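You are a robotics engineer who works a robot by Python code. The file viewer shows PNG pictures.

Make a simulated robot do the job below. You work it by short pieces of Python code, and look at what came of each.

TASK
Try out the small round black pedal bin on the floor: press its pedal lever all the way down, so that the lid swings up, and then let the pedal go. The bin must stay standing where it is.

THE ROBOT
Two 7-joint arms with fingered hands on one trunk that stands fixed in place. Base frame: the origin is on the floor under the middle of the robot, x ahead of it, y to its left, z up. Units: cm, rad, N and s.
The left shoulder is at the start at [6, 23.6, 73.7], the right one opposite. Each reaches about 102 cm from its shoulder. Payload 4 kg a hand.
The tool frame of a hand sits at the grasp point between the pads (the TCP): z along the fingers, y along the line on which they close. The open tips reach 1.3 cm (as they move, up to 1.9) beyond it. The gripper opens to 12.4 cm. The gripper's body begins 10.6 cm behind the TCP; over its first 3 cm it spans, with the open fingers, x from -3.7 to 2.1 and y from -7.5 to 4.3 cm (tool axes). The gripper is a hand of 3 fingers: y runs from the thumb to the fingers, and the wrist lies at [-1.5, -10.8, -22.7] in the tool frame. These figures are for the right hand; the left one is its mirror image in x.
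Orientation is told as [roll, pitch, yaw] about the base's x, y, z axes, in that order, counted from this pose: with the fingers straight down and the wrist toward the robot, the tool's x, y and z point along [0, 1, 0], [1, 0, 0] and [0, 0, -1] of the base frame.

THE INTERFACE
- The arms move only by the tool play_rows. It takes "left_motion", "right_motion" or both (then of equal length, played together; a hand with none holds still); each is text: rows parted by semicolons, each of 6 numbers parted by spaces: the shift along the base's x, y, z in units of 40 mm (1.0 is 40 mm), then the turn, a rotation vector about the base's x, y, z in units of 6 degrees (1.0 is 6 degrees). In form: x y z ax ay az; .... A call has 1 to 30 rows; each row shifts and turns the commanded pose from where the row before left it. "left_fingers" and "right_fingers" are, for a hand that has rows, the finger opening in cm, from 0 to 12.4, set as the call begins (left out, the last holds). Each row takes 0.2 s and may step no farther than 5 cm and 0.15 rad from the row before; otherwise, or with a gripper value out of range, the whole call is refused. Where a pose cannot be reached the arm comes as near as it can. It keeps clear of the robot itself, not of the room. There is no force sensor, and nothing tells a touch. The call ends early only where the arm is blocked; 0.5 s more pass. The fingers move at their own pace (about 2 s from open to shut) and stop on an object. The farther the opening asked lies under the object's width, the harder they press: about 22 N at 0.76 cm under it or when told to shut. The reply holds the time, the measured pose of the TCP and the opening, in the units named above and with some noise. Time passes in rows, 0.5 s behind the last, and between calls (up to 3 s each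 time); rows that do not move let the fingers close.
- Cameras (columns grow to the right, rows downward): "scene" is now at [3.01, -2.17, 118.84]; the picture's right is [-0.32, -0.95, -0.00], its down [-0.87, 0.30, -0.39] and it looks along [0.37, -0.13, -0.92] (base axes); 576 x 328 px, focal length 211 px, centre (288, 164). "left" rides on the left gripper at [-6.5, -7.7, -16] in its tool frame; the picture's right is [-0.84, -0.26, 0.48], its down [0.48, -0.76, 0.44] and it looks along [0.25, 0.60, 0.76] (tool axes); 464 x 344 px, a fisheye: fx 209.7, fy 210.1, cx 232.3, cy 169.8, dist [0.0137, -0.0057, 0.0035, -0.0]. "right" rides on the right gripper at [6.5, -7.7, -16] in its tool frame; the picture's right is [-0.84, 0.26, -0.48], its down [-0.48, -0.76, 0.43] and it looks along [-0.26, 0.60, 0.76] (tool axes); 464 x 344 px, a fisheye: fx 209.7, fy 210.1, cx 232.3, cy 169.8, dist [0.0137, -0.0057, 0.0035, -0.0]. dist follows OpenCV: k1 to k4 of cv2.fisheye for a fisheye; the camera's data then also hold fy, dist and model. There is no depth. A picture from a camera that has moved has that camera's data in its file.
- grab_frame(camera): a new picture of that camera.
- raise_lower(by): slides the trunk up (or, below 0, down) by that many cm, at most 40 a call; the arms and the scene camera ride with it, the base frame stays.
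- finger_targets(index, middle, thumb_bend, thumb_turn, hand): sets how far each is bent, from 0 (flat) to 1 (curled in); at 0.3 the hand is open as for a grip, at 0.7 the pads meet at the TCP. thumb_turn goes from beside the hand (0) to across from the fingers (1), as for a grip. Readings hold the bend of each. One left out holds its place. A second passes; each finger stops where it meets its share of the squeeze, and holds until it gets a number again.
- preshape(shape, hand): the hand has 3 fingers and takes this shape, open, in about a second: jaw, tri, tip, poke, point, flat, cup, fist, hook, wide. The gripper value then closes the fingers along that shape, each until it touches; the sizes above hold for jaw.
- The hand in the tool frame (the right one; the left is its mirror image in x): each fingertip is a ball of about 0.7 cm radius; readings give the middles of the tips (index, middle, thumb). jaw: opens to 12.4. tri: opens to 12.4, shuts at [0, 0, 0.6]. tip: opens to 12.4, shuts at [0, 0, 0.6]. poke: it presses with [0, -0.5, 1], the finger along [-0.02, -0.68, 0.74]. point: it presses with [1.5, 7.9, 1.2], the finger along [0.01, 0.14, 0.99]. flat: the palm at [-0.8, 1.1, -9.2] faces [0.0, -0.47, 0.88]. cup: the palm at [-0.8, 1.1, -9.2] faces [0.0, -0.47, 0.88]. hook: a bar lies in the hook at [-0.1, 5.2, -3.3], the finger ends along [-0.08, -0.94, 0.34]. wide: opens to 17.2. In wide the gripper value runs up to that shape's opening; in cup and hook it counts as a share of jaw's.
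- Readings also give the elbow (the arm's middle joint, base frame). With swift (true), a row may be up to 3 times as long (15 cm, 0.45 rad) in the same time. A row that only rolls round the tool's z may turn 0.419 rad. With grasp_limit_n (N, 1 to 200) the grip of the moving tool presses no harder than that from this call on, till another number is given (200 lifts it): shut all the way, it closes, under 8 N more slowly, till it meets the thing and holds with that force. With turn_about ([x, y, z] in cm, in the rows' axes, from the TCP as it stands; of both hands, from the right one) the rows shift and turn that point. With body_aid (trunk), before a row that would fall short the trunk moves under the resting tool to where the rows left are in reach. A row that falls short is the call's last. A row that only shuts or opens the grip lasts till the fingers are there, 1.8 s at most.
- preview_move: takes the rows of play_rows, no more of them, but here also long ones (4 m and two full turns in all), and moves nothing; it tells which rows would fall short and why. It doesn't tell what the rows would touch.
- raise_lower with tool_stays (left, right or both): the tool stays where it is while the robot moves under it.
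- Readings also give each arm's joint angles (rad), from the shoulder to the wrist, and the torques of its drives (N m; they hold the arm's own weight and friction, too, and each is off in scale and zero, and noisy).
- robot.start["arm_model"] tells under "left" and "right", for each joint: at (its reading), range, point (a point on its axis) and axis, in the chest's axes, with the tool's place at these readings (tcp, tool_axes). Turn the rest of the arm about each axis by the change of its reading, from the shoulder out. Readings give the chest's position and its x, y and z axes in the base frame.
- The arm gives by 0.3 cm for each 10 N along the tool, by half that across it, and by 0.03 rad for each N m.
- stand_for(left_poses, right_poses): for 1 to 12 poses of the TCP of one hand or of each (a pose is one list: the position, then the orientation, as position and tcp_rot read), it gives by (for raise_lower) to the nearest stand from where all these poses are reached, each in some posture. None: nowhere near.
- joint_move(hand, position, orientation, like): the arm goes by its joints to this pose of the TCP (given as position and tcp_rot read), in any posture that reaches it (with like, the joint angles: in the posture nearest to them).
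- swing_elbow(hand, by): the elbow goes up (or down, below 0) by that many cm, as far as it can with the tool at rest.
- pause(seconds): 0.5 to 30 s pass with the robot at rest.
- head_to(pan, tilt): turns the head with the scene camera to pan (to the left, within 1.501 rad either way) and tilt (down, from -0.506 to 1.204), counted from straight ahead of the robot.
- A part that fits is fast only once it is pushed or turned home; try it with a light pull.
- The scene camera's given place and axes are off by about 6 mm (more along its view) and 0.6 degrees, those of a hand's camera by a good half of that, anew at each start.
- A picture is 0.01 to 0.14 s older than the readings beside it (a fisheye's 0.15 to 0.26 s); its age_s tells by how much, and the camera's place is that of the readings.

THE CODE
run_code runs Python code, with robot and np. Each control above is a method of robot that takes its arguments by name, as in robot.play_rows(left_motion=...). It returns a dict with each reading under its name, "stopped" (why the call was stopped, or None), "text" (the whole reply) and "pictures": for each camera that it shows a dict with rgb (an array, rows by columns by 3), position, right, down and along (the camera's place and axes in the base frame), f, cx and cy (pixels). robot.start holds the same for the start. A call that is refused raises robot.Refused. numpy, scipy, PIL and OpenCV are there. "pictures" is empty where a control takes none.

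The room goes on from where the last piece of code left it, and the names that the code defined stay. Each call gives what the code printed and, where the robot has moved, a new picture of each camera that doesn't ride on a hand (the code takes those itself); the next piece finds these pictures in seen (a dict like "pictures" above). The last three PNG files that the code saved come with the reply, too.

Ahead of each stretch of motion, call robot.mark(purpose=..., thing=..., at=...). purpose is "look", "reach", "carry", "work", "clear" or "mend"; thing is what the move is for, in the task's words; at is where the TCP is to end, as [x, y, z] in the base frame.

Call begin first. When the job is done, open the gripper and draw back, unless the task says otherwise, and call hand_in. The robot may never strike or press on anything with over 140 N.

Request:
begin()

```text
The code runs in /workdir/runs/start0.
time_s: 0.0
left_position: [63.52, -6.04, 30.15]
left_tcp_rot: [0.002, 0.003, -0.001]
left_gripper_width: 12.38
left_shape: jaw
left_bend: [0.3, 0.3, 0.3, 0.98]
left_fingertips: [[-0.79, 6.89, 0.51], [0.86, 6.91, 0.54], [-0.02, -6.93, 0.23]]
left_joint angles: [-0.637, 1.342, -0.304, 1.639, 0.981, -0.384, -0.503]
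left_joint torques: [-7.96, -23.75, -0.95, -4.04, 0.03, -0.74, 0.18]
left_elbow: [38.45, 4.37, 86.71]
right_position: [43.61, -56.26, 24.76]
right_tcp_rot: [0.002, 0.002, 0.0]
right_gripper_width: 12.36
right_shape: jaw
right_bend: [0.3, 0.3, 0.3, 0.98]
right_fingertips: [[0.72, 6.89, 0.49], [-0.87, 6.84, 0.53], [-0.06, -6.86, 0.22]]
right_joint angles: [0.791, 0.927, -0.246, 1.922, -0.932, -0.618, 0.021]
right_joint torques: [-7.21, -27.33, -0.84, -3.02, 0.02, -0.81, 0.24]
right_elbow: [29.1, -54.25, 84.85]
trunk travel left (down, up): [-10.0, 49.0]
chest position: [0.21, -0.16, 73.61]
chest axes: [[1.0, 0.0, -0.0021], [0.0, 1.0, 0.0018], [0.0021, -0.0018, 1.0]]
head pan, tilt: [-0.33, 1.168]
at 0 s; pictures: scene
```

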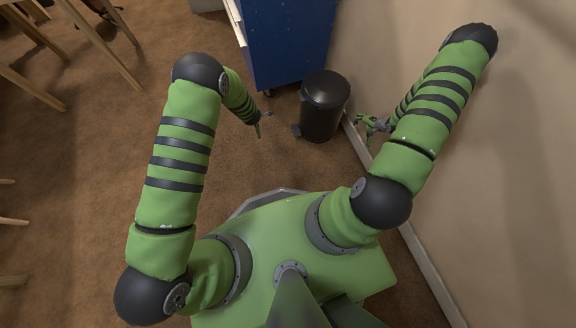

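```python
import numpy as np, cv2
from PIL import Image
def save(p,name,scale=3,crop=None):
    a=p['rgb']
    if crop: a=a[crop[1]:crop[3],crop[0]:crop[2]]
    Image.fromarray(a).resize((int(a.shape[1]*scale),int(a.shape[0]*scale)),Image.BICUBIC).save(name)
print(robot.start.keys())
S=robot.grab_frame(camera='scene'); print(S['text'])
L=robot.grab_frame(camera='left'); R=robot.grab_frame(camera='right')
ps=S['pictures']['scene']; pl=L['pictures']['left']; pr=R['pictures']['right']
for p in (ps,pl,pr): print({k:v for k,v in p.items() if k!='rgb'})
save(ps,'s.png',7,(240,50,400,170)); save(pl,'l.png',2.5); save(pr,'r.png',2.5)
print(robot.start['arm_model'])
```

```text
dict_keys(['stopped', 'text', 'time_s', 'left_position', 'left_tcp_rot', 'left_gripper_width', 'left_shape', 'left_bend', 'left_fingertips', 'left_joint angles', 'left_joint torques', 'left_elbow', 'right_position', 'right_tcp_rot', 'right_gripper_width', 'right_shape', 'right_bend', 'right_fingertips', 'right_joint angles', 'right_joint torques', 'right_elbow', 'trunk travel left (down, up)', 'chest position', 'chest axes', 'head pan, tilt', 'pictures', 'arm_model'])
taken
{'position': array([  3.01,  -2.17, 118.84]), 'right': array([-0.3234, -0.9463, -0.001 ]), 'down': array([-0.871 ,  0.2981, -0.3904]), 'along': array([ 0.3697, -0.1254, -0.9206]), 'f': 211.4, 'cx': 288.0, 'cy': 164.0, 'age_s': 0.049}
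{'position': array([ 55.81, -12.57,  45.96]), 'right': array([-0.2566, -0.8371, -0.483 ]), 'down': array([-0.7594,  0.4838, -0.435 ]), 'along': array([ 0.5979,  0.2552, -0.7598]), 'f': 209.7, 'cx': 232.3, 'cy': 169.8, 'fy': 210.1, 'dist': array([ 0.0137, -0.0057,  0.0035, -0.    ]), 'model': 'fisheye', 'age_s': 0.233}
{'position': array([ 36.01, -49.84,  40.95]), 'right': array([ 0.2587, -0.8364,  0.4833]), 'down': array([-0.7595, -0.4852, -0.4333]), 'along': array([ 0.5969, -0.2549, -0.7607]), 'f': 209.7, 'cx': 232.3, 'cy': 169.8, 'fy': 210.1, 'dist': array([ 0.0137, -0.0057,  0.0035, -0.    ]), 'model': 'fisheye', 'age_s': 0.19}
{'left': {'at': [-0.63652, 1.34251, -0.30386, 1.63869, 0.98122, -0.38327, -0.50283], 'range': [[-2.25147, 2.25147], [-1.46608, 2.05949], [-2.56563, 2.56563], [0.03491, 2.56563], [-2.86234, 2.86234], [-2.00713, 2.00713], [-3.00197, 3.00197]], 'point': [[5.88, 17.76, -16.16], [5.84, 23.69, 0.0], [15.17, 18.14, 4.93], [38.34, 4.34, 12.87], [45.06, 0.29, 3.12], [52.62, -4.33, -20.54], [56.85, -4.34, -26.11]], 'axis': [[-0.002, 0.3446, 0.9388], [0.595, 0.7549, -0.2759], [-0.7825, 0.4655, -0.4136], [0.5127, 0.8586, -0.0035], [-0.2995, 0.1827, 0.9364], [-0.3838, 0.8755, -0.2936], [-0.6045, 0.0021, 0.7966]], 'slides': [False, False, False, False, False, False, False], 'tcp': [63.46, -5.9, -43.17], 'tool_axes': [[0.0001, 1.0, -0.0026], [1.0, -0.0001, 0.0034], [0.0034, -0.0026, -1.0]]}, 'right': {'at': [0.79063, 0.9266, -0.24679, 1.92073, -0.93288, -0.6182, 0.02182], 'range': [[-2.25147, 2.25147], [-1.46608, 2.05949], [-2.56563, 2.56563], [0.03491, 2.56563], [-2.86234, 2.86234], [-2.00713, 2.00713], [-3.00197, 3.00197]], 'point': [[5.88, -17.55, -16.09], [5.84, -23.42, 0.08], [12.54, -32.24, 4.52], [29.11, -53.94, 11.22], [31.87, -57.23, -0.54], [32.65,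 -57.62, -25.78], [36.88, -57.63, -31.36]], 'axis': [[0.002, 0.3412, -0.94], [0.7103, 0.6612, 0.2415], [0.5617, -0.7392, 0.3718], [0.7924, 0.6098, 0.0152], [0.0309, -0.0153, -0.9994], [-0.0174, 0.9997, -0.0158], [0.6044, -0.0021, -0.7967]], 'slides': [False, False, False, False, False, False, False], 'tcp': [43.48, -56.17, -48.42], 'tool_axes': [[-0.0001, 1.0, -0.0027], [1.0, 0.0001, 0.0033], [0.0033, -0.0027, -1.0]]}}
at 0 s; pictures: s.png, l.png, r.png
```

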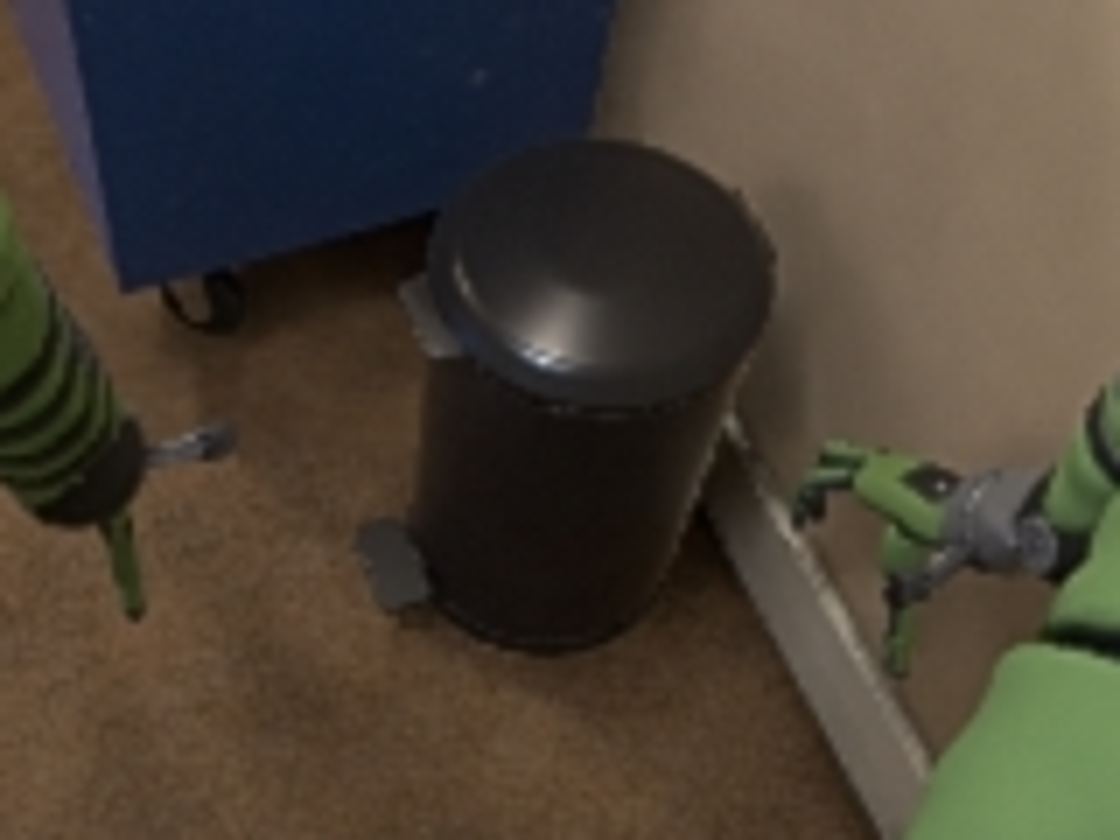

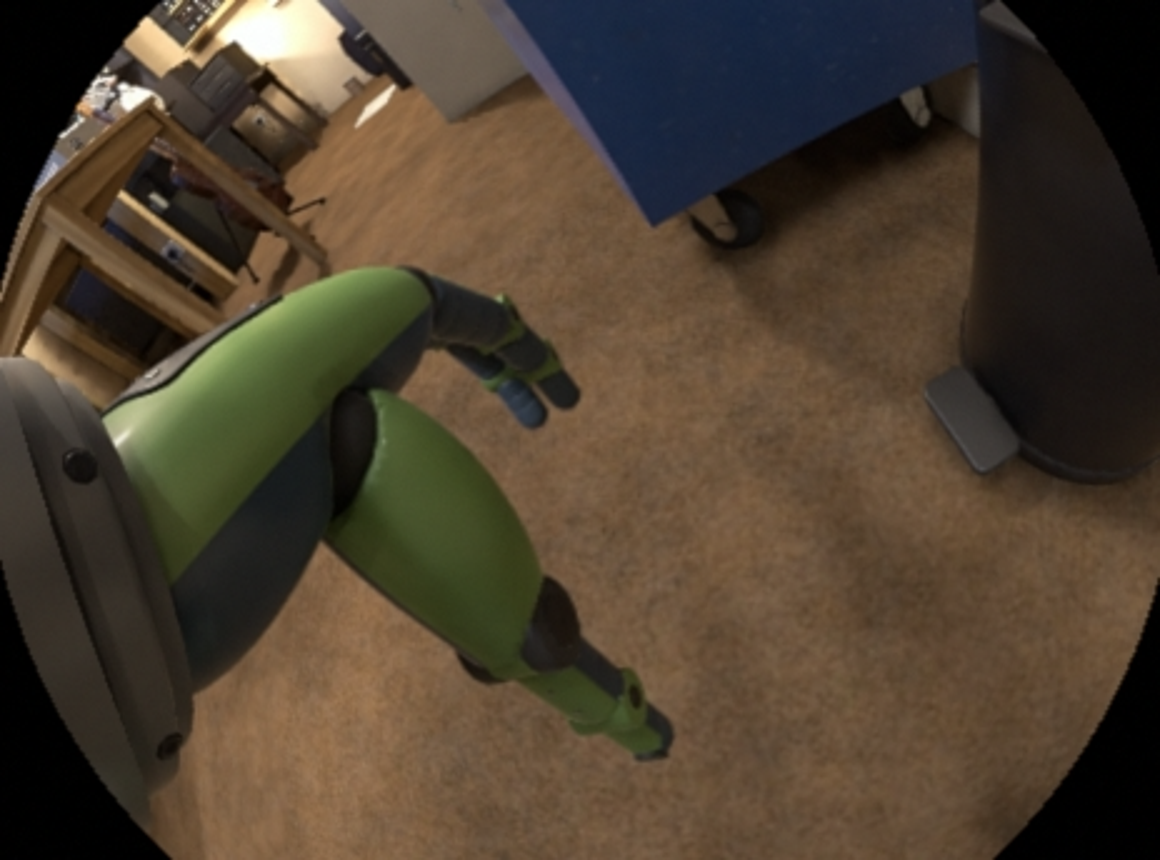

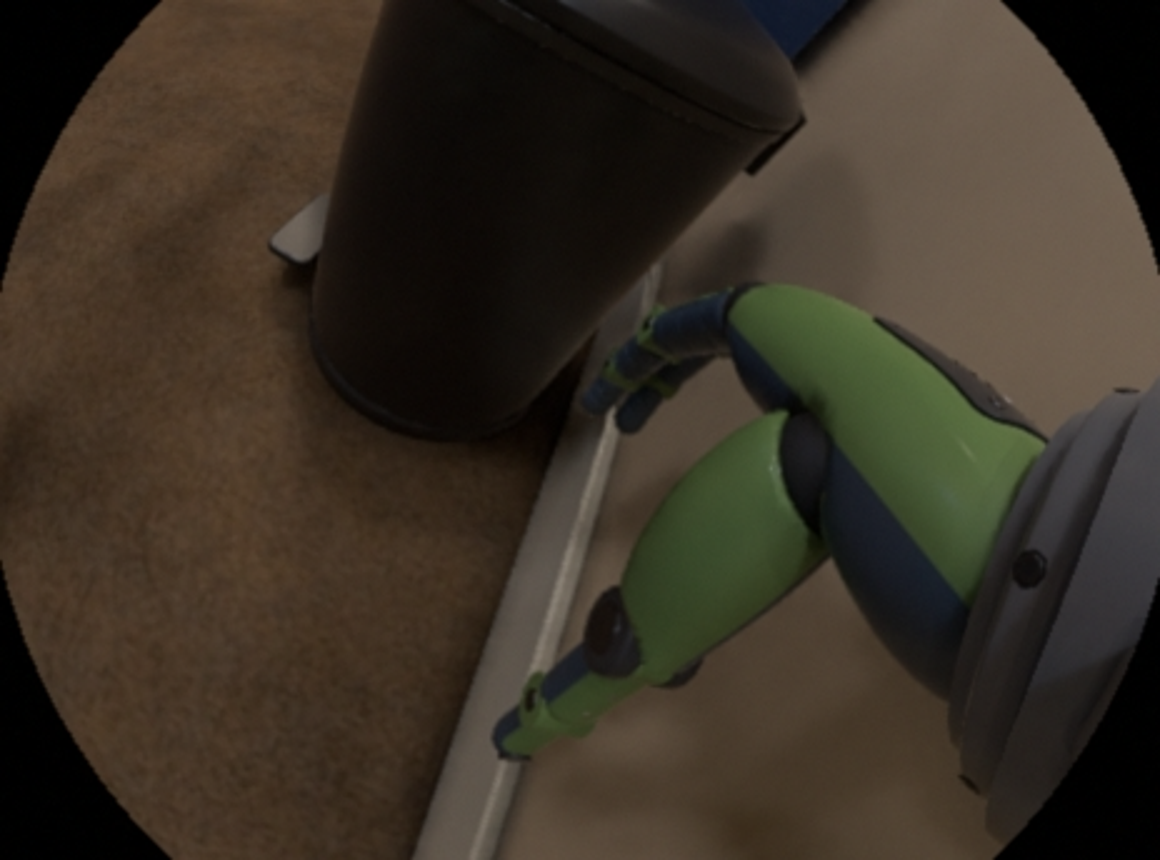

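```python
def save(p,name,scale=3,crop=None,gain=1.0):
    a=p['rgb']
    if crop: a=a[crop[1]:crop[3],crop[0]:crop[2]]
    a=(255*(a/255.)**(1/gain)).astype(np.uint8)
    Image.fromarray(a).resize((int(a.shape[1]*scale),int(a.shape[0]*scale)),Image.BICUBIC).save(name)
save(ps,'s.png',16,(280,105,340,155),1.6); save(pl,'l.png',10,(360,110,464,210),1.6); save(pr,'r.png',10,(90,60,190,160),1.6)
```

```text
at 0 s; pictures: s.png, l.png, r.png
```

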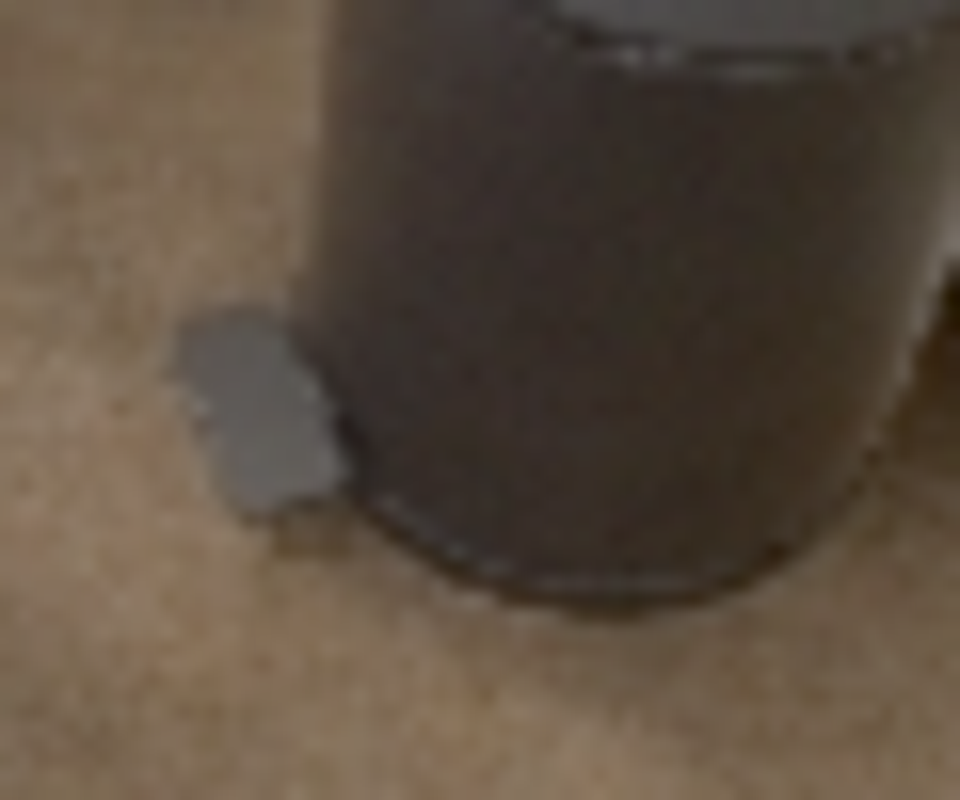

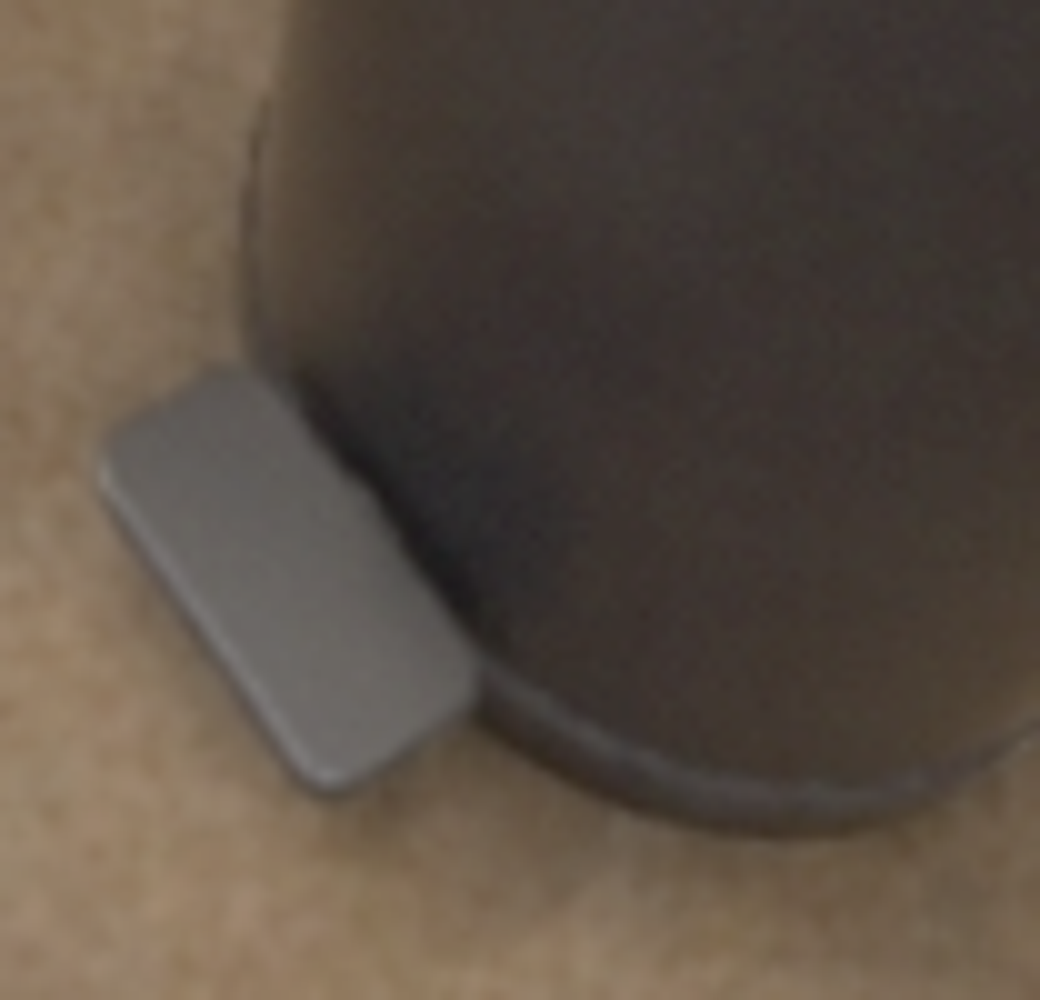

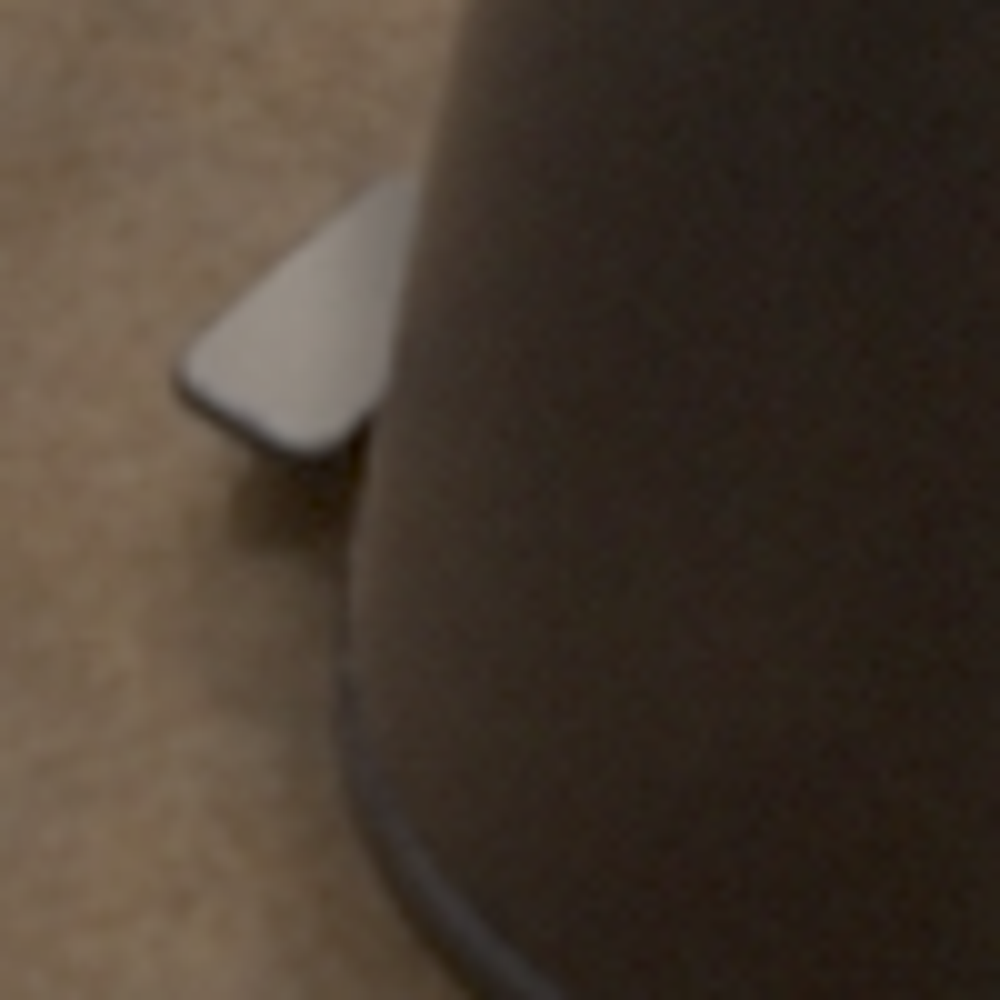

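```python
def ray(p,u,v):
    if p.get('model')=='fisheye':
        K=np.array([[p['f'],0,p['cx']],[0,p['fy'],p['cy']],[0,0,1]])
        x=(u-p['cx'])/p['f']; y=(v-p['cy'])/p['fy']; td=np.hypot(x,y); k=p['dist']; t=td
        for _ in range(20): t=td/(1+k[0]*t**2+k[1]*t**4+k[2]*t**6+k[3]*t**8)
        d=np.array([x/td*np.sin(t),y/td*np.sin(t),np.cos(t)])
    else:
        d=np.array([(u-p['cx'])/p['f'],(v-p['cy'])/p['f'],1])
    w=d[0]*p['right']+d[1]*p['down']+d[2]*p['along']
    return np.array(p['position']),w/np.linalg.norm(w)
def proj(p,X):
    X=np.array(X,float)-p['position']; x,y,z=X@p['right'],X@p['down'],X@p['along']
    if p.get('model')=='fisheye':
        r=np.hypot(x,y); t=np.arctan2(r,z); k=p['dist']; td=t*(1+k[0]*t**2+k[1]*t**4+k[2]*t**6+k[3]*t**8)
        return np.array([p['cx']+p['f']*td*x/r,p['cy']+p['fy']*td*y/r])
    return np.array([p['cx']+p['f']*x/z,p['cy']+p['f']*y/z])
def tri(rs):
    A=np.zeros((3,3));b=np.zeros(3)
    for o,d in rs:
        M=np.eye(3)-np.outer(d,d);A+=M;b+=M@o
    X=np.linalg.solve(A,b)
    return X.round(2),[round(np.linalg.norm(np.cross(X-o,d)),2) for o,d in rs]
def onz(r,z): o,d=r; return (o+d*(z-o[2])/d[2]).round(2)
s=lambda u,v: ray(ps,280+u/16-.5,105+v/16-.5)
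l=lambda u,v: ray(pl,360+u/10-.5,110+v/10-.5)
r=lambda u,v: ray(pr,90+u/10-.5,60+v/10-.5)
C={'frontnear':[s(243,525),l(320,805),r(168,378)],'backnear':[s(358,478),l(492,685),r(305,468)],'frontfar':[s(165,335),l(85,460),r(395,168)],'backfar':[s(270,295),l(240,352)]}
for k,v in C.items():
    print(k,tri(v),tri(v[1:]) if len(v)>2 else '',tri(v[:2]))
print('base l',[onz(l(*q),0) for q in [(480,720),(600,800),(780,840),(930,805),(1030,750)]])
print('base s',[onz(s(*q),0) for q in [(360,520),(470,595),(610,618),(740,590),(850,500)]])
print('base r',[onz(ray(pr,u/2.5-.5,v/2.5-.5),0) for u,v in [(310,330),(325,380),(375,422),(440,442),(500,430)]])
# tab and hinge
s7=lambda u,v: ray(ps,240+u/7-.5,50+v/7-.5)
print('hinge',tri([s7(775,265),ray(pr,803/2.5,120/2.5)]))
print('tab',tri([s7(400,292),ray(pl,980/2.5,15/2.5)]))
for z in (26,28,30,32,34): print(z,[onz(s7(*q),z) for q in [(400,292),(432,355),(610,410),(775,275),(428,260),(600,138)]])
print('cabinet',tri([s7(122,293),ray(pl,654/2.5,227/2.5)]))
```

```text
frontnear (array([ 64.8 , -28.07,   3.95]), [np.float64(0.46), np.float64(0.36), np.float64(0.19)]) (array([ 64.63, -28.34,   4.14]), [np.float64(0.08), np.float64(0.08)]) (array([ 64.11, -27.46,   5.71]), [np.float64(0.25), np.float64(0.25)])
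backnear (array([ 64.63, -32.65,   4.5 ]), [np.float64(0.51), np.float64(0.26), np.float64(0.36)]) (array([ 64.38, -32.81,   4.45]), [np.float64(0.14), np.float64(0.14)]) (array([ 64.09, -31.94,   6.43]), [np.float64(0.0), np.float64(0.0)])
frontfar (array([ 73.85, -28.04,   4.28]), [np.float64(0.53), np.float64(0.41), np.float64(0.24)]) (array([ 73.61, -28.34,   4.54]), [np.float64(0.11), np.float64(0.11)]) (array([ 72.04, -26.93,   7.61]), [np.float64(0.2), np.float64(0.2)])
backfar (array([ 72.25, -31.24,   7.75]), [np.float64(0.06), np.float64(0.06)])  (array([ 72.25, -31.24,   7.75]), [np.float64(0.06), np.float64(0.06)])
base l [array([ 64.94, -34.32,   0.  ]), array([ 61.85, -35.72,   0.  ]), array([ 58.62, -39.08,   0.  ]), array([ 57.01, -43.05,   0.  ]), array([ 56.39, -46.36,   0.  ])]
base s [array([ 65.72, -33.03,   0.  ]), array([ 61.07, -35.99,   0.  ]), array([ 58.29, -40.89,   0.  ]), array([ 57.79, -46.28,   0.  ]), array([ 60.17, -52.11,   0.  ])]
base r [array([ 61.91, -35.86,   0.  ]), array([ 58.25, -39.91,   0.  ]), array([ 57.16, -45.72,   0.  ]), array([ 58.59, -51.56,   0.  ]), array([ 62.81, -56.03,   0.  ])]
hinge (array([ 66.11, -57.5 ,  35.67]), [np.float64(0.59), np.float64(0.59)])
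tab (array([ 71.49, -30.23,  36.33]), [np.float64(0.34), np.float64(0.34)])
26 [array([ 80.52, -33.67,  26.  ]), array([ 73.81, -33.91,  26.  ]), array([ 64.45, -45.01,  26.  ]), array([ 72.39, -62.71,  26.  ]), array([ 82.87, -36.91,  26.  ]), array([ 90.57, -55.16,  26.  ])]
28 [array([ 78.85, -32.99,  28.  ]), array([ 72.29, -33.23,  28.  ]), array([ 63.13, -44.09,  28.  ]), array([ 70.9 , -61.41,  28.  ]), array([ 81.15, -36.17,  28.  ]), array([ 88.68, -54.02,  28.  ])]
30 [array([ 77.18, -32.31,  30.  ]), array([ 70.76, -32.54,  30.  ]), array([ 61.8 , -43.17,  30.  ]), array([ 69.4, -60.1,  30. ]), array([ 79.43, -35.42,  30.  ]), array([ 86.8 , -52.88,  30.  ])]
32 [array([ 75.51, -31.63,  32.  ]), array([ 69.24, -31.86,  32.  ]), array([ 60.48, -42.24,  32.  ]), array([ 67.91, -58.8 ,  32.  ]), array([ 77.71, -34.67,  32.  ]), array([ 84.91, -51.74,  32.  ])]
34 [array([ 73.84, -30.95,  34.  ]), array([ 67.71, -31.18,  34.  ]), array([ 59.16, -41.32,  34.  ]), array([ 66.41, -57.5 ,  34.  ]), array([ 75.99, -33.92,  34.  ]), array([ 83.02, -50.59,  34.  ])]
cabinet (array([101.58, -15.07,  10.83]), [np.float64(0.71), np.float64(0.71)])
at 0 s; pictures: none, as the robot has not moved
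```

```python
from scipy.spatial.transform import Rotation as Rot, Slerp
from scipy.interpolate import CubicSpline
R0=np.array([[0,1,0],[1,0,0],[0,0,-1.]]).T
def Rm(rpy): return Rot.from_euler('xyz',rpy).as_matrix()@R0
TIP=np.array([1.5,7.9,1.2])
BC=np.array([68.8,-45.4]); BR=12.0
def boxpts(a,b,n=6):
    g=np.meshgrid(*[np.linspace(a[i],b[i],n) for i in range(3)]); return np.stack([x.ravel() for x in g],1)
hand=np.vstack([boxpts([-2.8,-4.6,-14.7],[2.8,8.5,-3]),boxpts([0.6,6.5,-3],[2.4,8.7,1.2],3),boxpts([-5.5,-15,-27],[3,-3,-14.7])])
def clear(p,R):
    W=p+hand@R.T
    return (np.hypot(*(W[:,:2]-BC).T)-BR).min()
for rpy in [(-12,6,-25),(-15,6,-15),(-15,6,-25),(-12,6,-35),(-18,6,-20)]:
    R=Rm(np.radians(rpy)); p=np.array([69,-30.0,1.5])-R@TIP
    print(rpy,p.round(1),round(clear(p,R),2),'cam',(p+R@[6.5,-7.7,-16]).round(1),'wrist',(p+R@[-1.5,-10.8,-22.7]).round(1))
rpyT=np.radians((-15,6,-25)); RT=Rm(rpyT)
st=robot.start
p0=np.array(st['right_position']); Rs=Rm(st['right_tcp_rot'])
tip0=p0+Rs@TIP
way=np.array([tip0,[51.0,-44,21],[54,-33.5,17],[61.5,-28.8,12.5],[69,-29.8,7.5]])
d=np.r_[0,np.cumsum(np.linalg.norm(np.diff(way,axis=0),axis=1))]
cs=CubicSpline(d/d[-1],way,bc_type='natural')
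N=16
u=np.linspace(0,1,N+1); e=0.5*(u*u*(3-2*u))+0.5*u
sl=Slerp([0,1],Rot.from_matrix([Rs,RT]))
Rp=[sl(x).as_matrix() for x in e]; Pp=[cs(x)-R@TIP for x,R in zip(e,Rp)]
def rows(Pp,Rp):
    out=[]
    for i in range(1,len(Pp)):
        dp=(Pp[i]-Pp[i-1])/4; dr=np.degrees(Rot.from_matrix(Rp[i]@Rp[i-1].T).as_rotvec())/6
        out.append(' '.join('%.4f'%x for x in np.r_[dp,dr]))
    return '; '.join(out)
for p,R in zip(Pp,Rp): print(p.round(1),round(clear(p,R),1),(p+R@[6.5,-7.7,-16]).round(1))
m1=rows(Pp,Rp)
print(robot.preview_move(right_motion=m1+'; 0 0 -0.9 0 0 0; 0 0 -0.9 0 0 0')['text'])
```

```text
(-12, 6, -25) [ 61.5 -27.8   3.8] -0.09 cam [ 60.  -16.5  18.8] wrist [ 55.3 -21.4  27.3]
(-15, 6, -15) [ 61.3 -29.1   3.9] 0.15 cam [ 58.  -17.4  18.4] wrist [ 54.3 -22.7  27.2]
(-15, 6, -25) [ 61.5 -27.8   3.9] 0.14 cam [ 60.3 -15.7  18.4] wrist [ 55.8 -20.2  27.2]
(-12, 6, -35) [ 62.  -26.6   3.8] 0.05 cam [ 62.5 -15.1  18.8] wrist [ 57.  -19.1  27.3]
(-18, 6, -20) [ 61.4 -28.4   3.9] 0.39 cam [ 59.3 -15.8  17.9] wrist [ 55.4 -20.2  27. ]
[ 43.6 -56.3  24.8] 6.5 [ 35.9 -49.8  40.8]
[ 43.5 -54.6  24.5] 5.9 [ 36.  -47.9  40.5]
[ 43.3 -52.6  24.2] 5.3 [ 36.1 -45.5  40.2]
[ 43.1 -50.1  23.7] 4.8 [ 36.2 -42.7  39.7]
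[ 43.  -47.3  23.2] 4.6 [ 36.5 -39.5  39.1]
[ 43.1 -44.2  22.5] 4.6 [ 36.9 -35.9  38.4]
[ 43.4 -41.   21.7] 4.6 [ 37.7 -32.2  37.5]
[ 44.  -37.7  20.7] 4.5 [ 38.8 -28.5  36.4]
[ 45.2 -34.6  19.6] 4.5 [ 40.5 -24.9  35.2]
[ 47.  -31.9  18.4] 4.5 [ 42.8 -21.8  33.9]
[ 49.3 -29.7  17.1] 4.2 [ 45.6 -19.2  32.4]
[ 51.8 -28.1  15.8] 3.6 [ 48.6 -17.2  30.9]
[ 54.3 -27.3  14.4] 2.9 [ 51.6 -16.1  29.4]
[ 56.6 -27.   13. ] 2.1 [ 54.3 -15.6  27.9]
[ 58.6 -27.1  11.8] 1.3 [ 56.7 -15.4  26.5]
[ 60.2 -27.4  10.7] 0.7 [ 58.7 -15.4  25.3]
[ 61.5 -27.6   9.9] 0.3 [ 60.3 -15.5  24.4]
every row is in reach
right fingertips at the last pose, as now bent (base frame): [[67.9, -29.8, 1.5], [67.3, -31.3, 1.9], [55.2, -24.7, 3.4]]
at 0 s; pictures: scene
```

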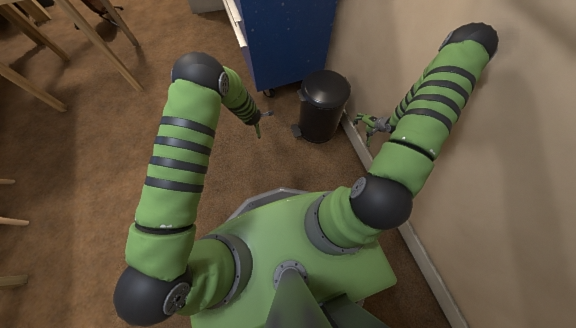

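```python
robot.mark(purpose='reach',thing='pedal lever of the bin',at=[float(x) for x in Pp[-1].round(1)])
o=robot.preshape(shape='point',hand='right'); print(o['text'])
pr1=robot.grab_frame(camera='right')['pictures']['right']; save(pr1,'r.png',2.5,None,1.4)
ps1=robot.grab_frame(camera='scene')['pictures']['scene']; save(ps1,'s.png',10,(320,90,410,160),1.4)
```

```text
time_s: 1.6
left_position: [63.52, -6.15, 30.2]
left_tcp_rot: [0.002, 0.003, -0.001]
left_gripper_width: 12.38
left_shape: jaw
left_bend: [0.3, 0.3, 0.3, 0.98]
left_fingertips: [[-0.79, 6.89, 0.51], [0.86, 6.91, 0.54], [-0.02, -6.93, 0.23]]
left_joint angles: [-0.639, 1.342, -0.305, 1.639, 0.984, -0.382, -0.504]
left_joint torques: [-8.59, -23.47, -1.61, -4.19, -0.01, -0.8, 0.23]
left_elbow: [38.2, 4.16, 86.55]
right_position: [43.63, -56.29, 24.73]
right_tcp_rot: [0.002, 0.002, 0.0]
right_gripper_width: 0.01
right_shape: point
right_bend: [0.22, 0.98, 1.0, 0.85]
right_fingertips: [[1.51, 8.17, 0.33], [-0.85, -1.21, -6.79], [2.14, 5.26, -3.08]]
right_joint angles: [0.791, 0.927, -0.246, 1.918, -0.935, -0.616, 0.024]
right_joint torques: [-7.05, -27.53, -0.55, -3.43, 0.07, -0.79, 0.2]
right_elbow: [29.1, -54.25, 84.85]
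trunk travel left (down, up): [-10.0, 49.0]
chest position: [0.2, -0.16, 73.61]
chest axes: [[1.0, 0.0, -0.0021], [0.0, 1.0, 0.0018], [0.0021, -0.0018, 1.0]]
head pan, tilt: [-0.33, 1.168]
at 2 s; pictures: scene, r.png, s.png
```

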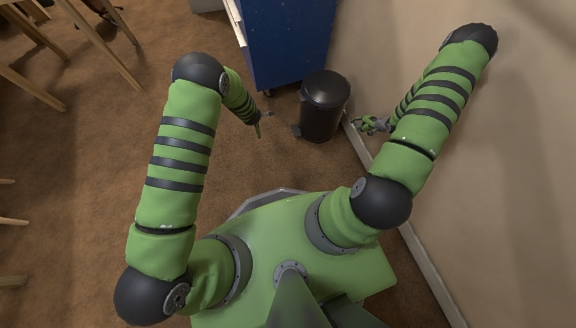

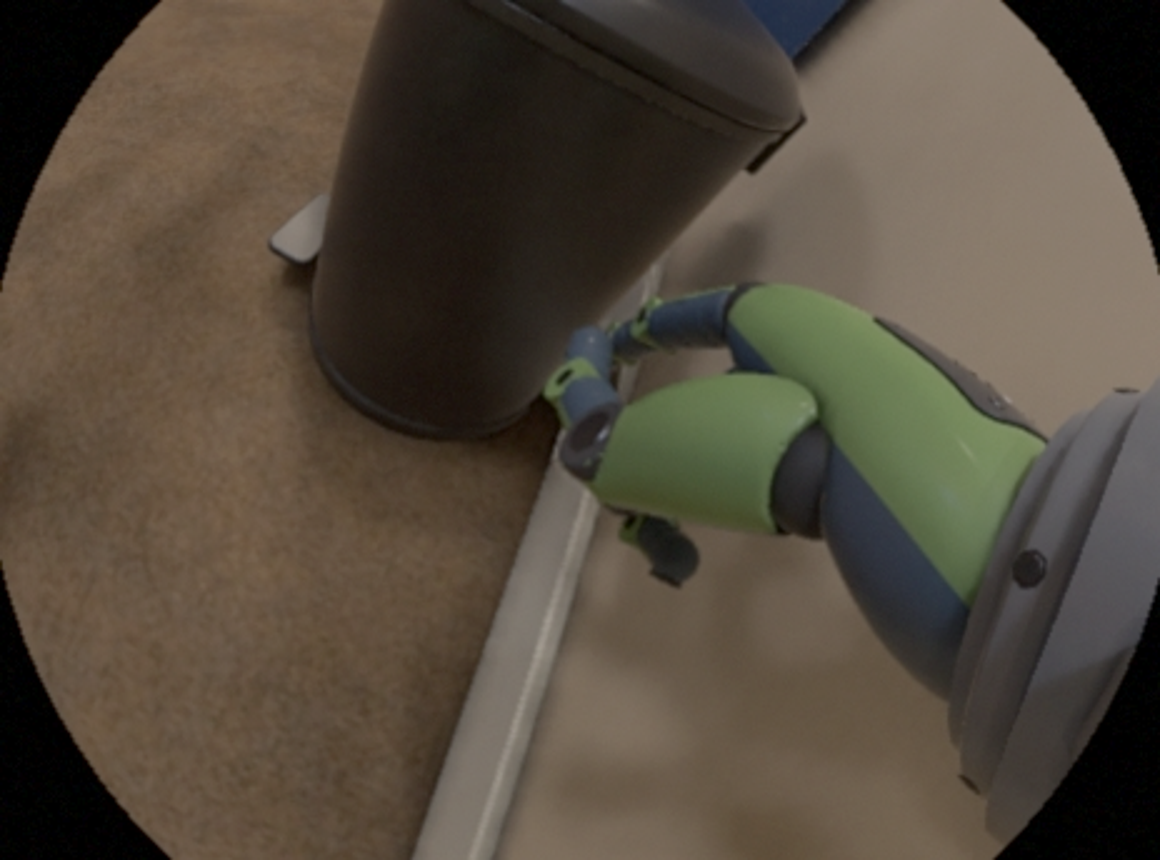

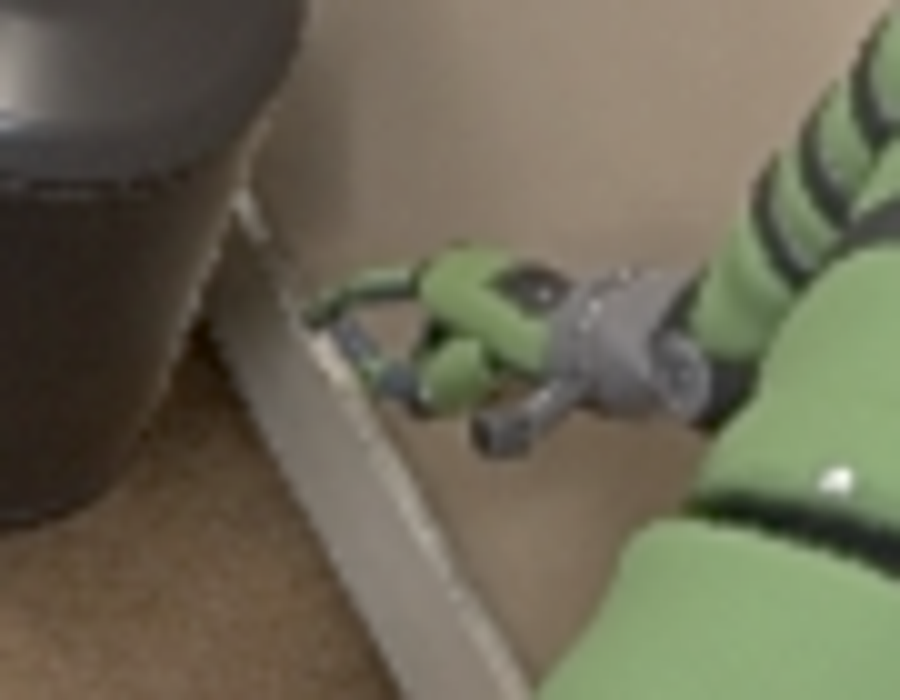

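```python
TIP=np.array([1.51,8.17,0.33])
p0=np.array(o['right_position']); Rs=Rm(o['right_tcp_rot'])
way=np.array([p0+Rs@TIP,[51.3,-44,21.5],[54.3,-33.5,17],[61.5,-28.8,12.3],[69,-29.8,7.3]])
d=np.r_[0,np.cumsum(np.linalg.norm(np.diff(way,axis=0),axis=1))]
cs=CubicSpline(d/d[-1],way,bc_type='natural')
N=15
u=np.linspace(0,1,N+1); e=0.7*(u*u*(3-2*u))+0.3*u
sl=Slerp([0,1],Rot.from_matrix([Rs,RT]))
Rp=[sl(x).as_matrix() for x in e]; Pp=[cs(x)-R@TIP for x,R in zip(e,Rp)]
print(max(np.linalg.norm(np.diff(Pp,axis=0),axis=1)))
m1=rows(Pp,Rp)
robot.mark(purpose='reach',thing='pedal lever of the bin',at=[float(x) for x in Pp[-1].round(1)])
o=robot.play_rows(right_motion=m1); print(o['text'])
def tipw(o): return (np.array(o['right_position'])+Rm(o['right_tcp_rot'])@np.array(o['right_fingertips'][0])).round(2)
print('tip',tipw(o))
def look():
    global pr1,pl1,ps1
    pr1=robot.grab_frame(camera='right')['pictures']['right']; save(pr1,'r.png',2.5,None,1.4)
    pl1=robot.grab_frame(camera='left')['pictures']['left']; save(pl1,'l.png',4,(264,0,464,250),1.4)
    ps1=robot.grab_frame(camera='scene')['pictures']['scene']; save(ps1,'s.png',7,(240,30,400,170),1.4)
look()
```

```text
4.024272545718008
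time_s: 5.8
left_position: [63.53, -6.14, 30.2]
left_tcp_rot: [0.002, 0.003, -0.001]
left_gripper_width: 12.38
left_shape: jaw
left_bend: [0.3, 0.3, 0.3, 0.98]
left_fingertips: [[-0.79, 6.89, 0.51], [0.86, 6.91, 0.54], [-0.02, -6.93, 0.23]]
left_joint angles: [-0.646, 1.333, -0.311, 1.646, 0.995, -0.377, -0.511]
left_joint torques: [-8.11, -23.57, -1.78, -4.54, -0.02, -0.69, 0.22]
left_elbow: [38.49, 4.21, 86.43]
right_position: [61.1, -27.61, 9.06]
right_tcp_rot: [-0.262, 0.108, -0.433]
right_gripper_width: 0.01
right_shape: point
right_bend: [0.25, 1.0, 1.0, 0.89]
right_fingertips: [[1.49, 7.83, 0.55], [-0.95, -1.17, -7.09], [2.0, 5.01, -3.06]]
right_joint angles: [0.002, 1.59, -0.269, 1.398, 1.07, -0.567, -0.791]
right_joint torques: [-11.87, -28.9, -0.95, -4.17, 0.09, -0.56, 0.18]
right_elbow: [45.71, -22.95, 68.69]
right joints allow a turn about the tool's z of: [0.349, -2.269]
trunk travel left (down, up): [-10.0, 49.0]
chest position: [0.21, -0.02, 73.27]
chest axes: [[1.0, 0.0, -0.0027], [0.0, 1.0, 0.0007], [0.0027, -0.0007, 1.0]]
head pan, tilt: [-0.33, 1.168]
tip [ 68.62 -29.66   7.3 ]
at 6 s; pictures: scene, r.png, l.png, s.png
```

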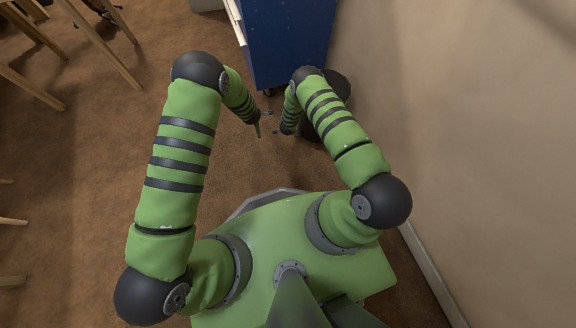

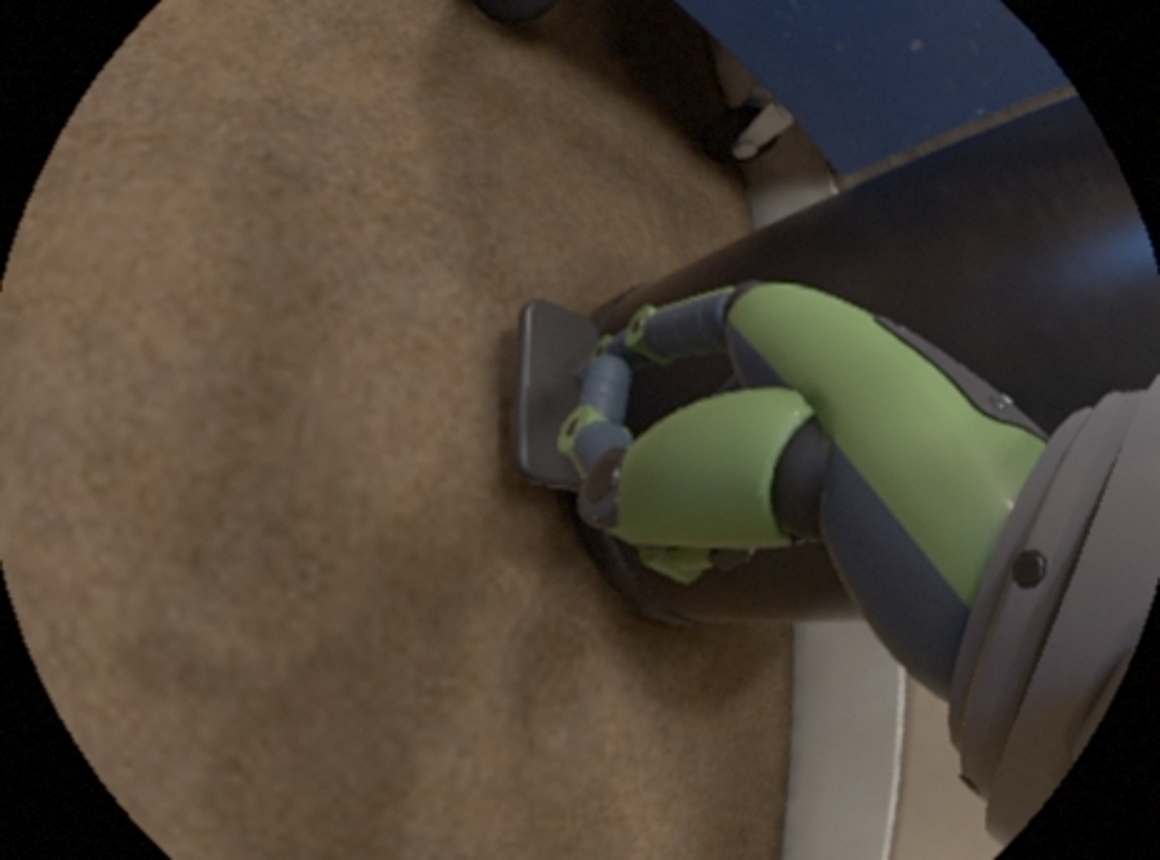

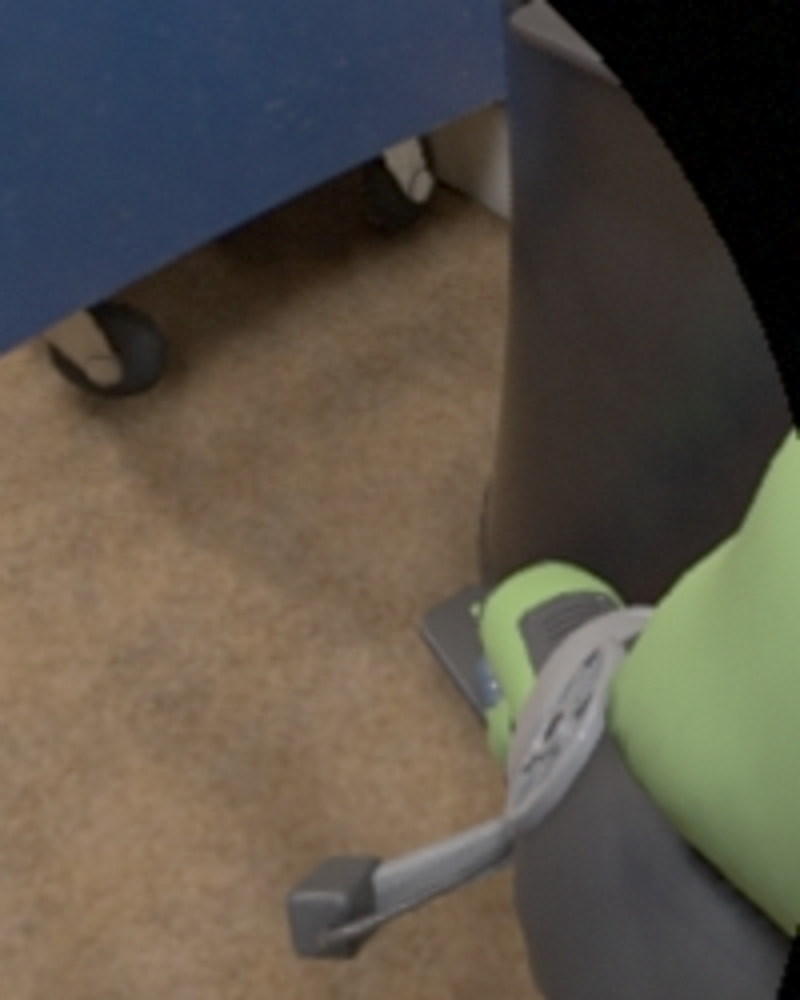

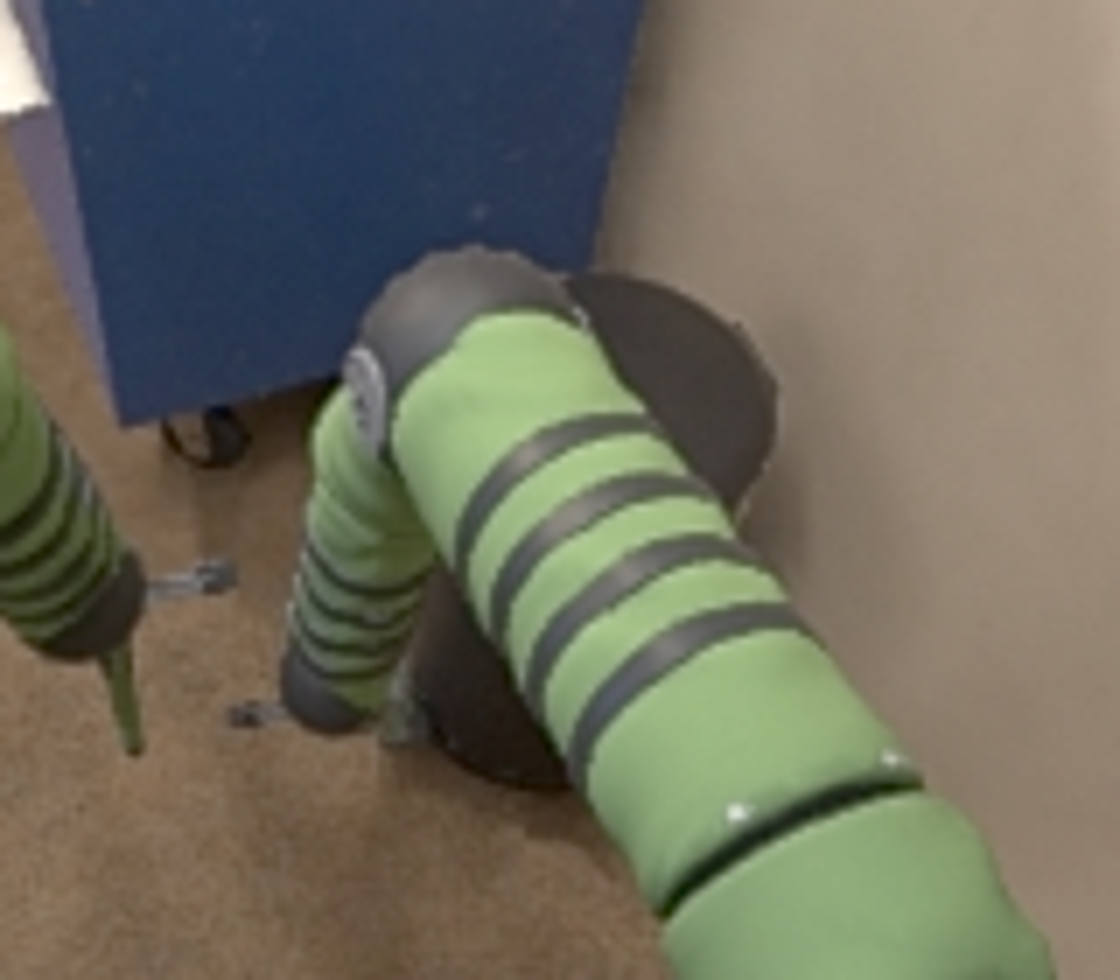

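```python
def overlay(p,pts,name,scale,crop,gain=1.5):
    a=p['rgb'][crop[1]:crop[3],crop[0]:crop[2]]
    a=(255*(a/255.)**(1/gain)).astype(np.uint8)
    a=cv2.resize(a,None,fx=scale,fy=scale,interpolation=cv2.INTER_CUBIC)
    for X in pts:
        q=(proj(p,X)+.5-np.array(crop[:2]))*scale
        cv2.circle(a,tuple(int(x) for x in q),4,(255,0,0),-1)
    Image.fromarray(a).save(name)
ped=[[64.63,-28.34,4.2],[64.4,-32.8,4.4],[73.61,-28.34,4.4],[73.5,-32.8,4.4]]
overlay(pr1,ped+[tipw(o),[68.7,-29.7,4.3]],'r.png',8,(180,100,300,220))
prH,plH,psH,oH=pr1,pl1,ps1,o
```

```text
at 6 s; pictures: r.png
```

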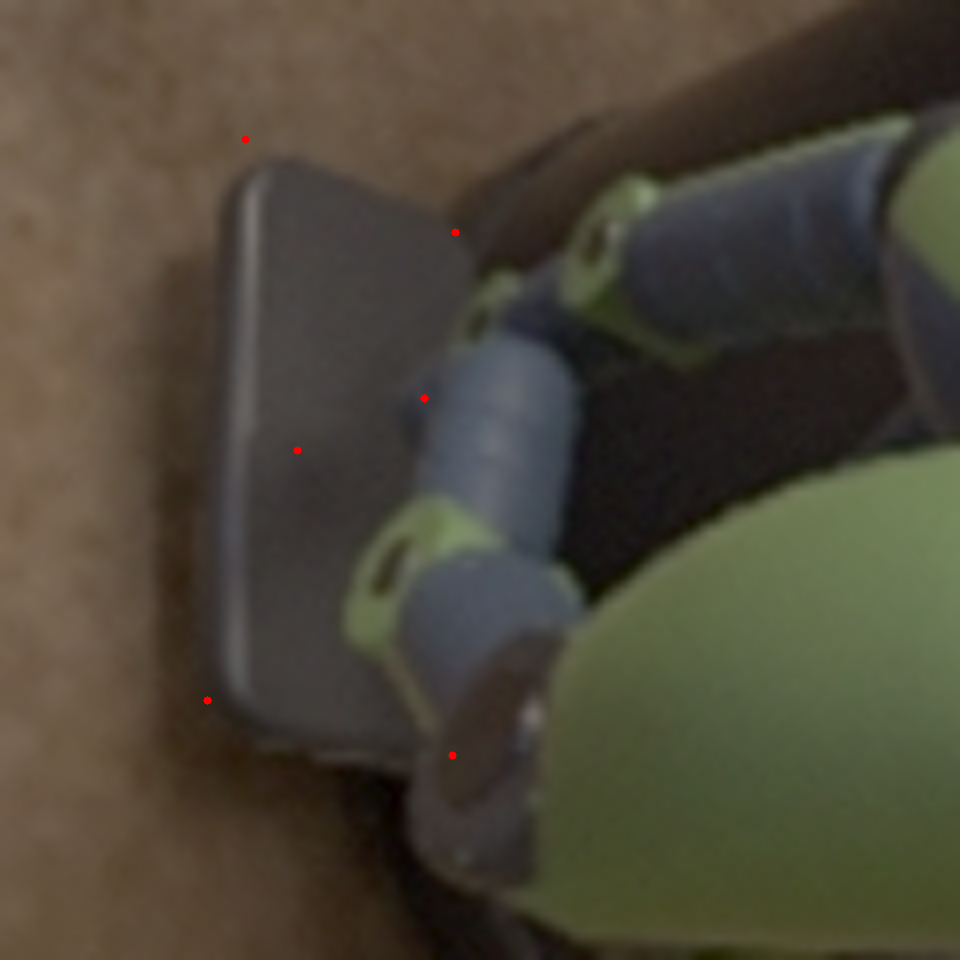

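```python
cmd=Pp[-1].copy()
def go(deltas,**kw):
    global cmd,o
    m='; '.join('%.4f %.4f %.4f 0 0 0'%tuple(np.array(d)/4) for d in deltas)
    o=robot.play_rows(right_motion=m,**kw); cmd=cmd+np.sum(deltas,0)
    print('stopped',o['stopped'],'cmd',cmd.round(2),'pos',o['right_position'],o['right_tcp_rot'],'tip',tipw(o),o['right_bend'],o['right_fingertips'][0]); print(o['right_joint torques'],o['right_joint angles'])
robot.mark(purpose='work',thing='pedal lever of the bin',at=[61.4,-28.4,4.8])
go([[0.1,-0.2,-0.7],[0.15,-0.3,-0.8],[0.05,-0.1,-0.6],[0,-0.04,-0.45],[0,-0.04,-0.45],[0,-0.04,-0.45],[0,-0.04,-0.45],[0,-0.04,-0.4]])
look()
overlay(pr1,ped+[tipw(o)],'r.png',4,(160,0,464,280))
```

```text
stopped None cmd [ 61.42 -28.44   4.56] pos [61.55, -28.35, 5.25] [-0.253, 0.07, -0.432] tip [ 69.01 -30.45   3.8 ] [0.25, 1.0, 1.0, 0.89] [1.41, 7.74, 0.58]
[-9.35, -22.65, -1.28, -4.47, -0.14, 0.96, 0.14] [0.04, 1.693, -0.283, 1.272, 1.031, -0.572, -0.757]
at 8 s; pictures: scene, l.png, s.png, r.png
```

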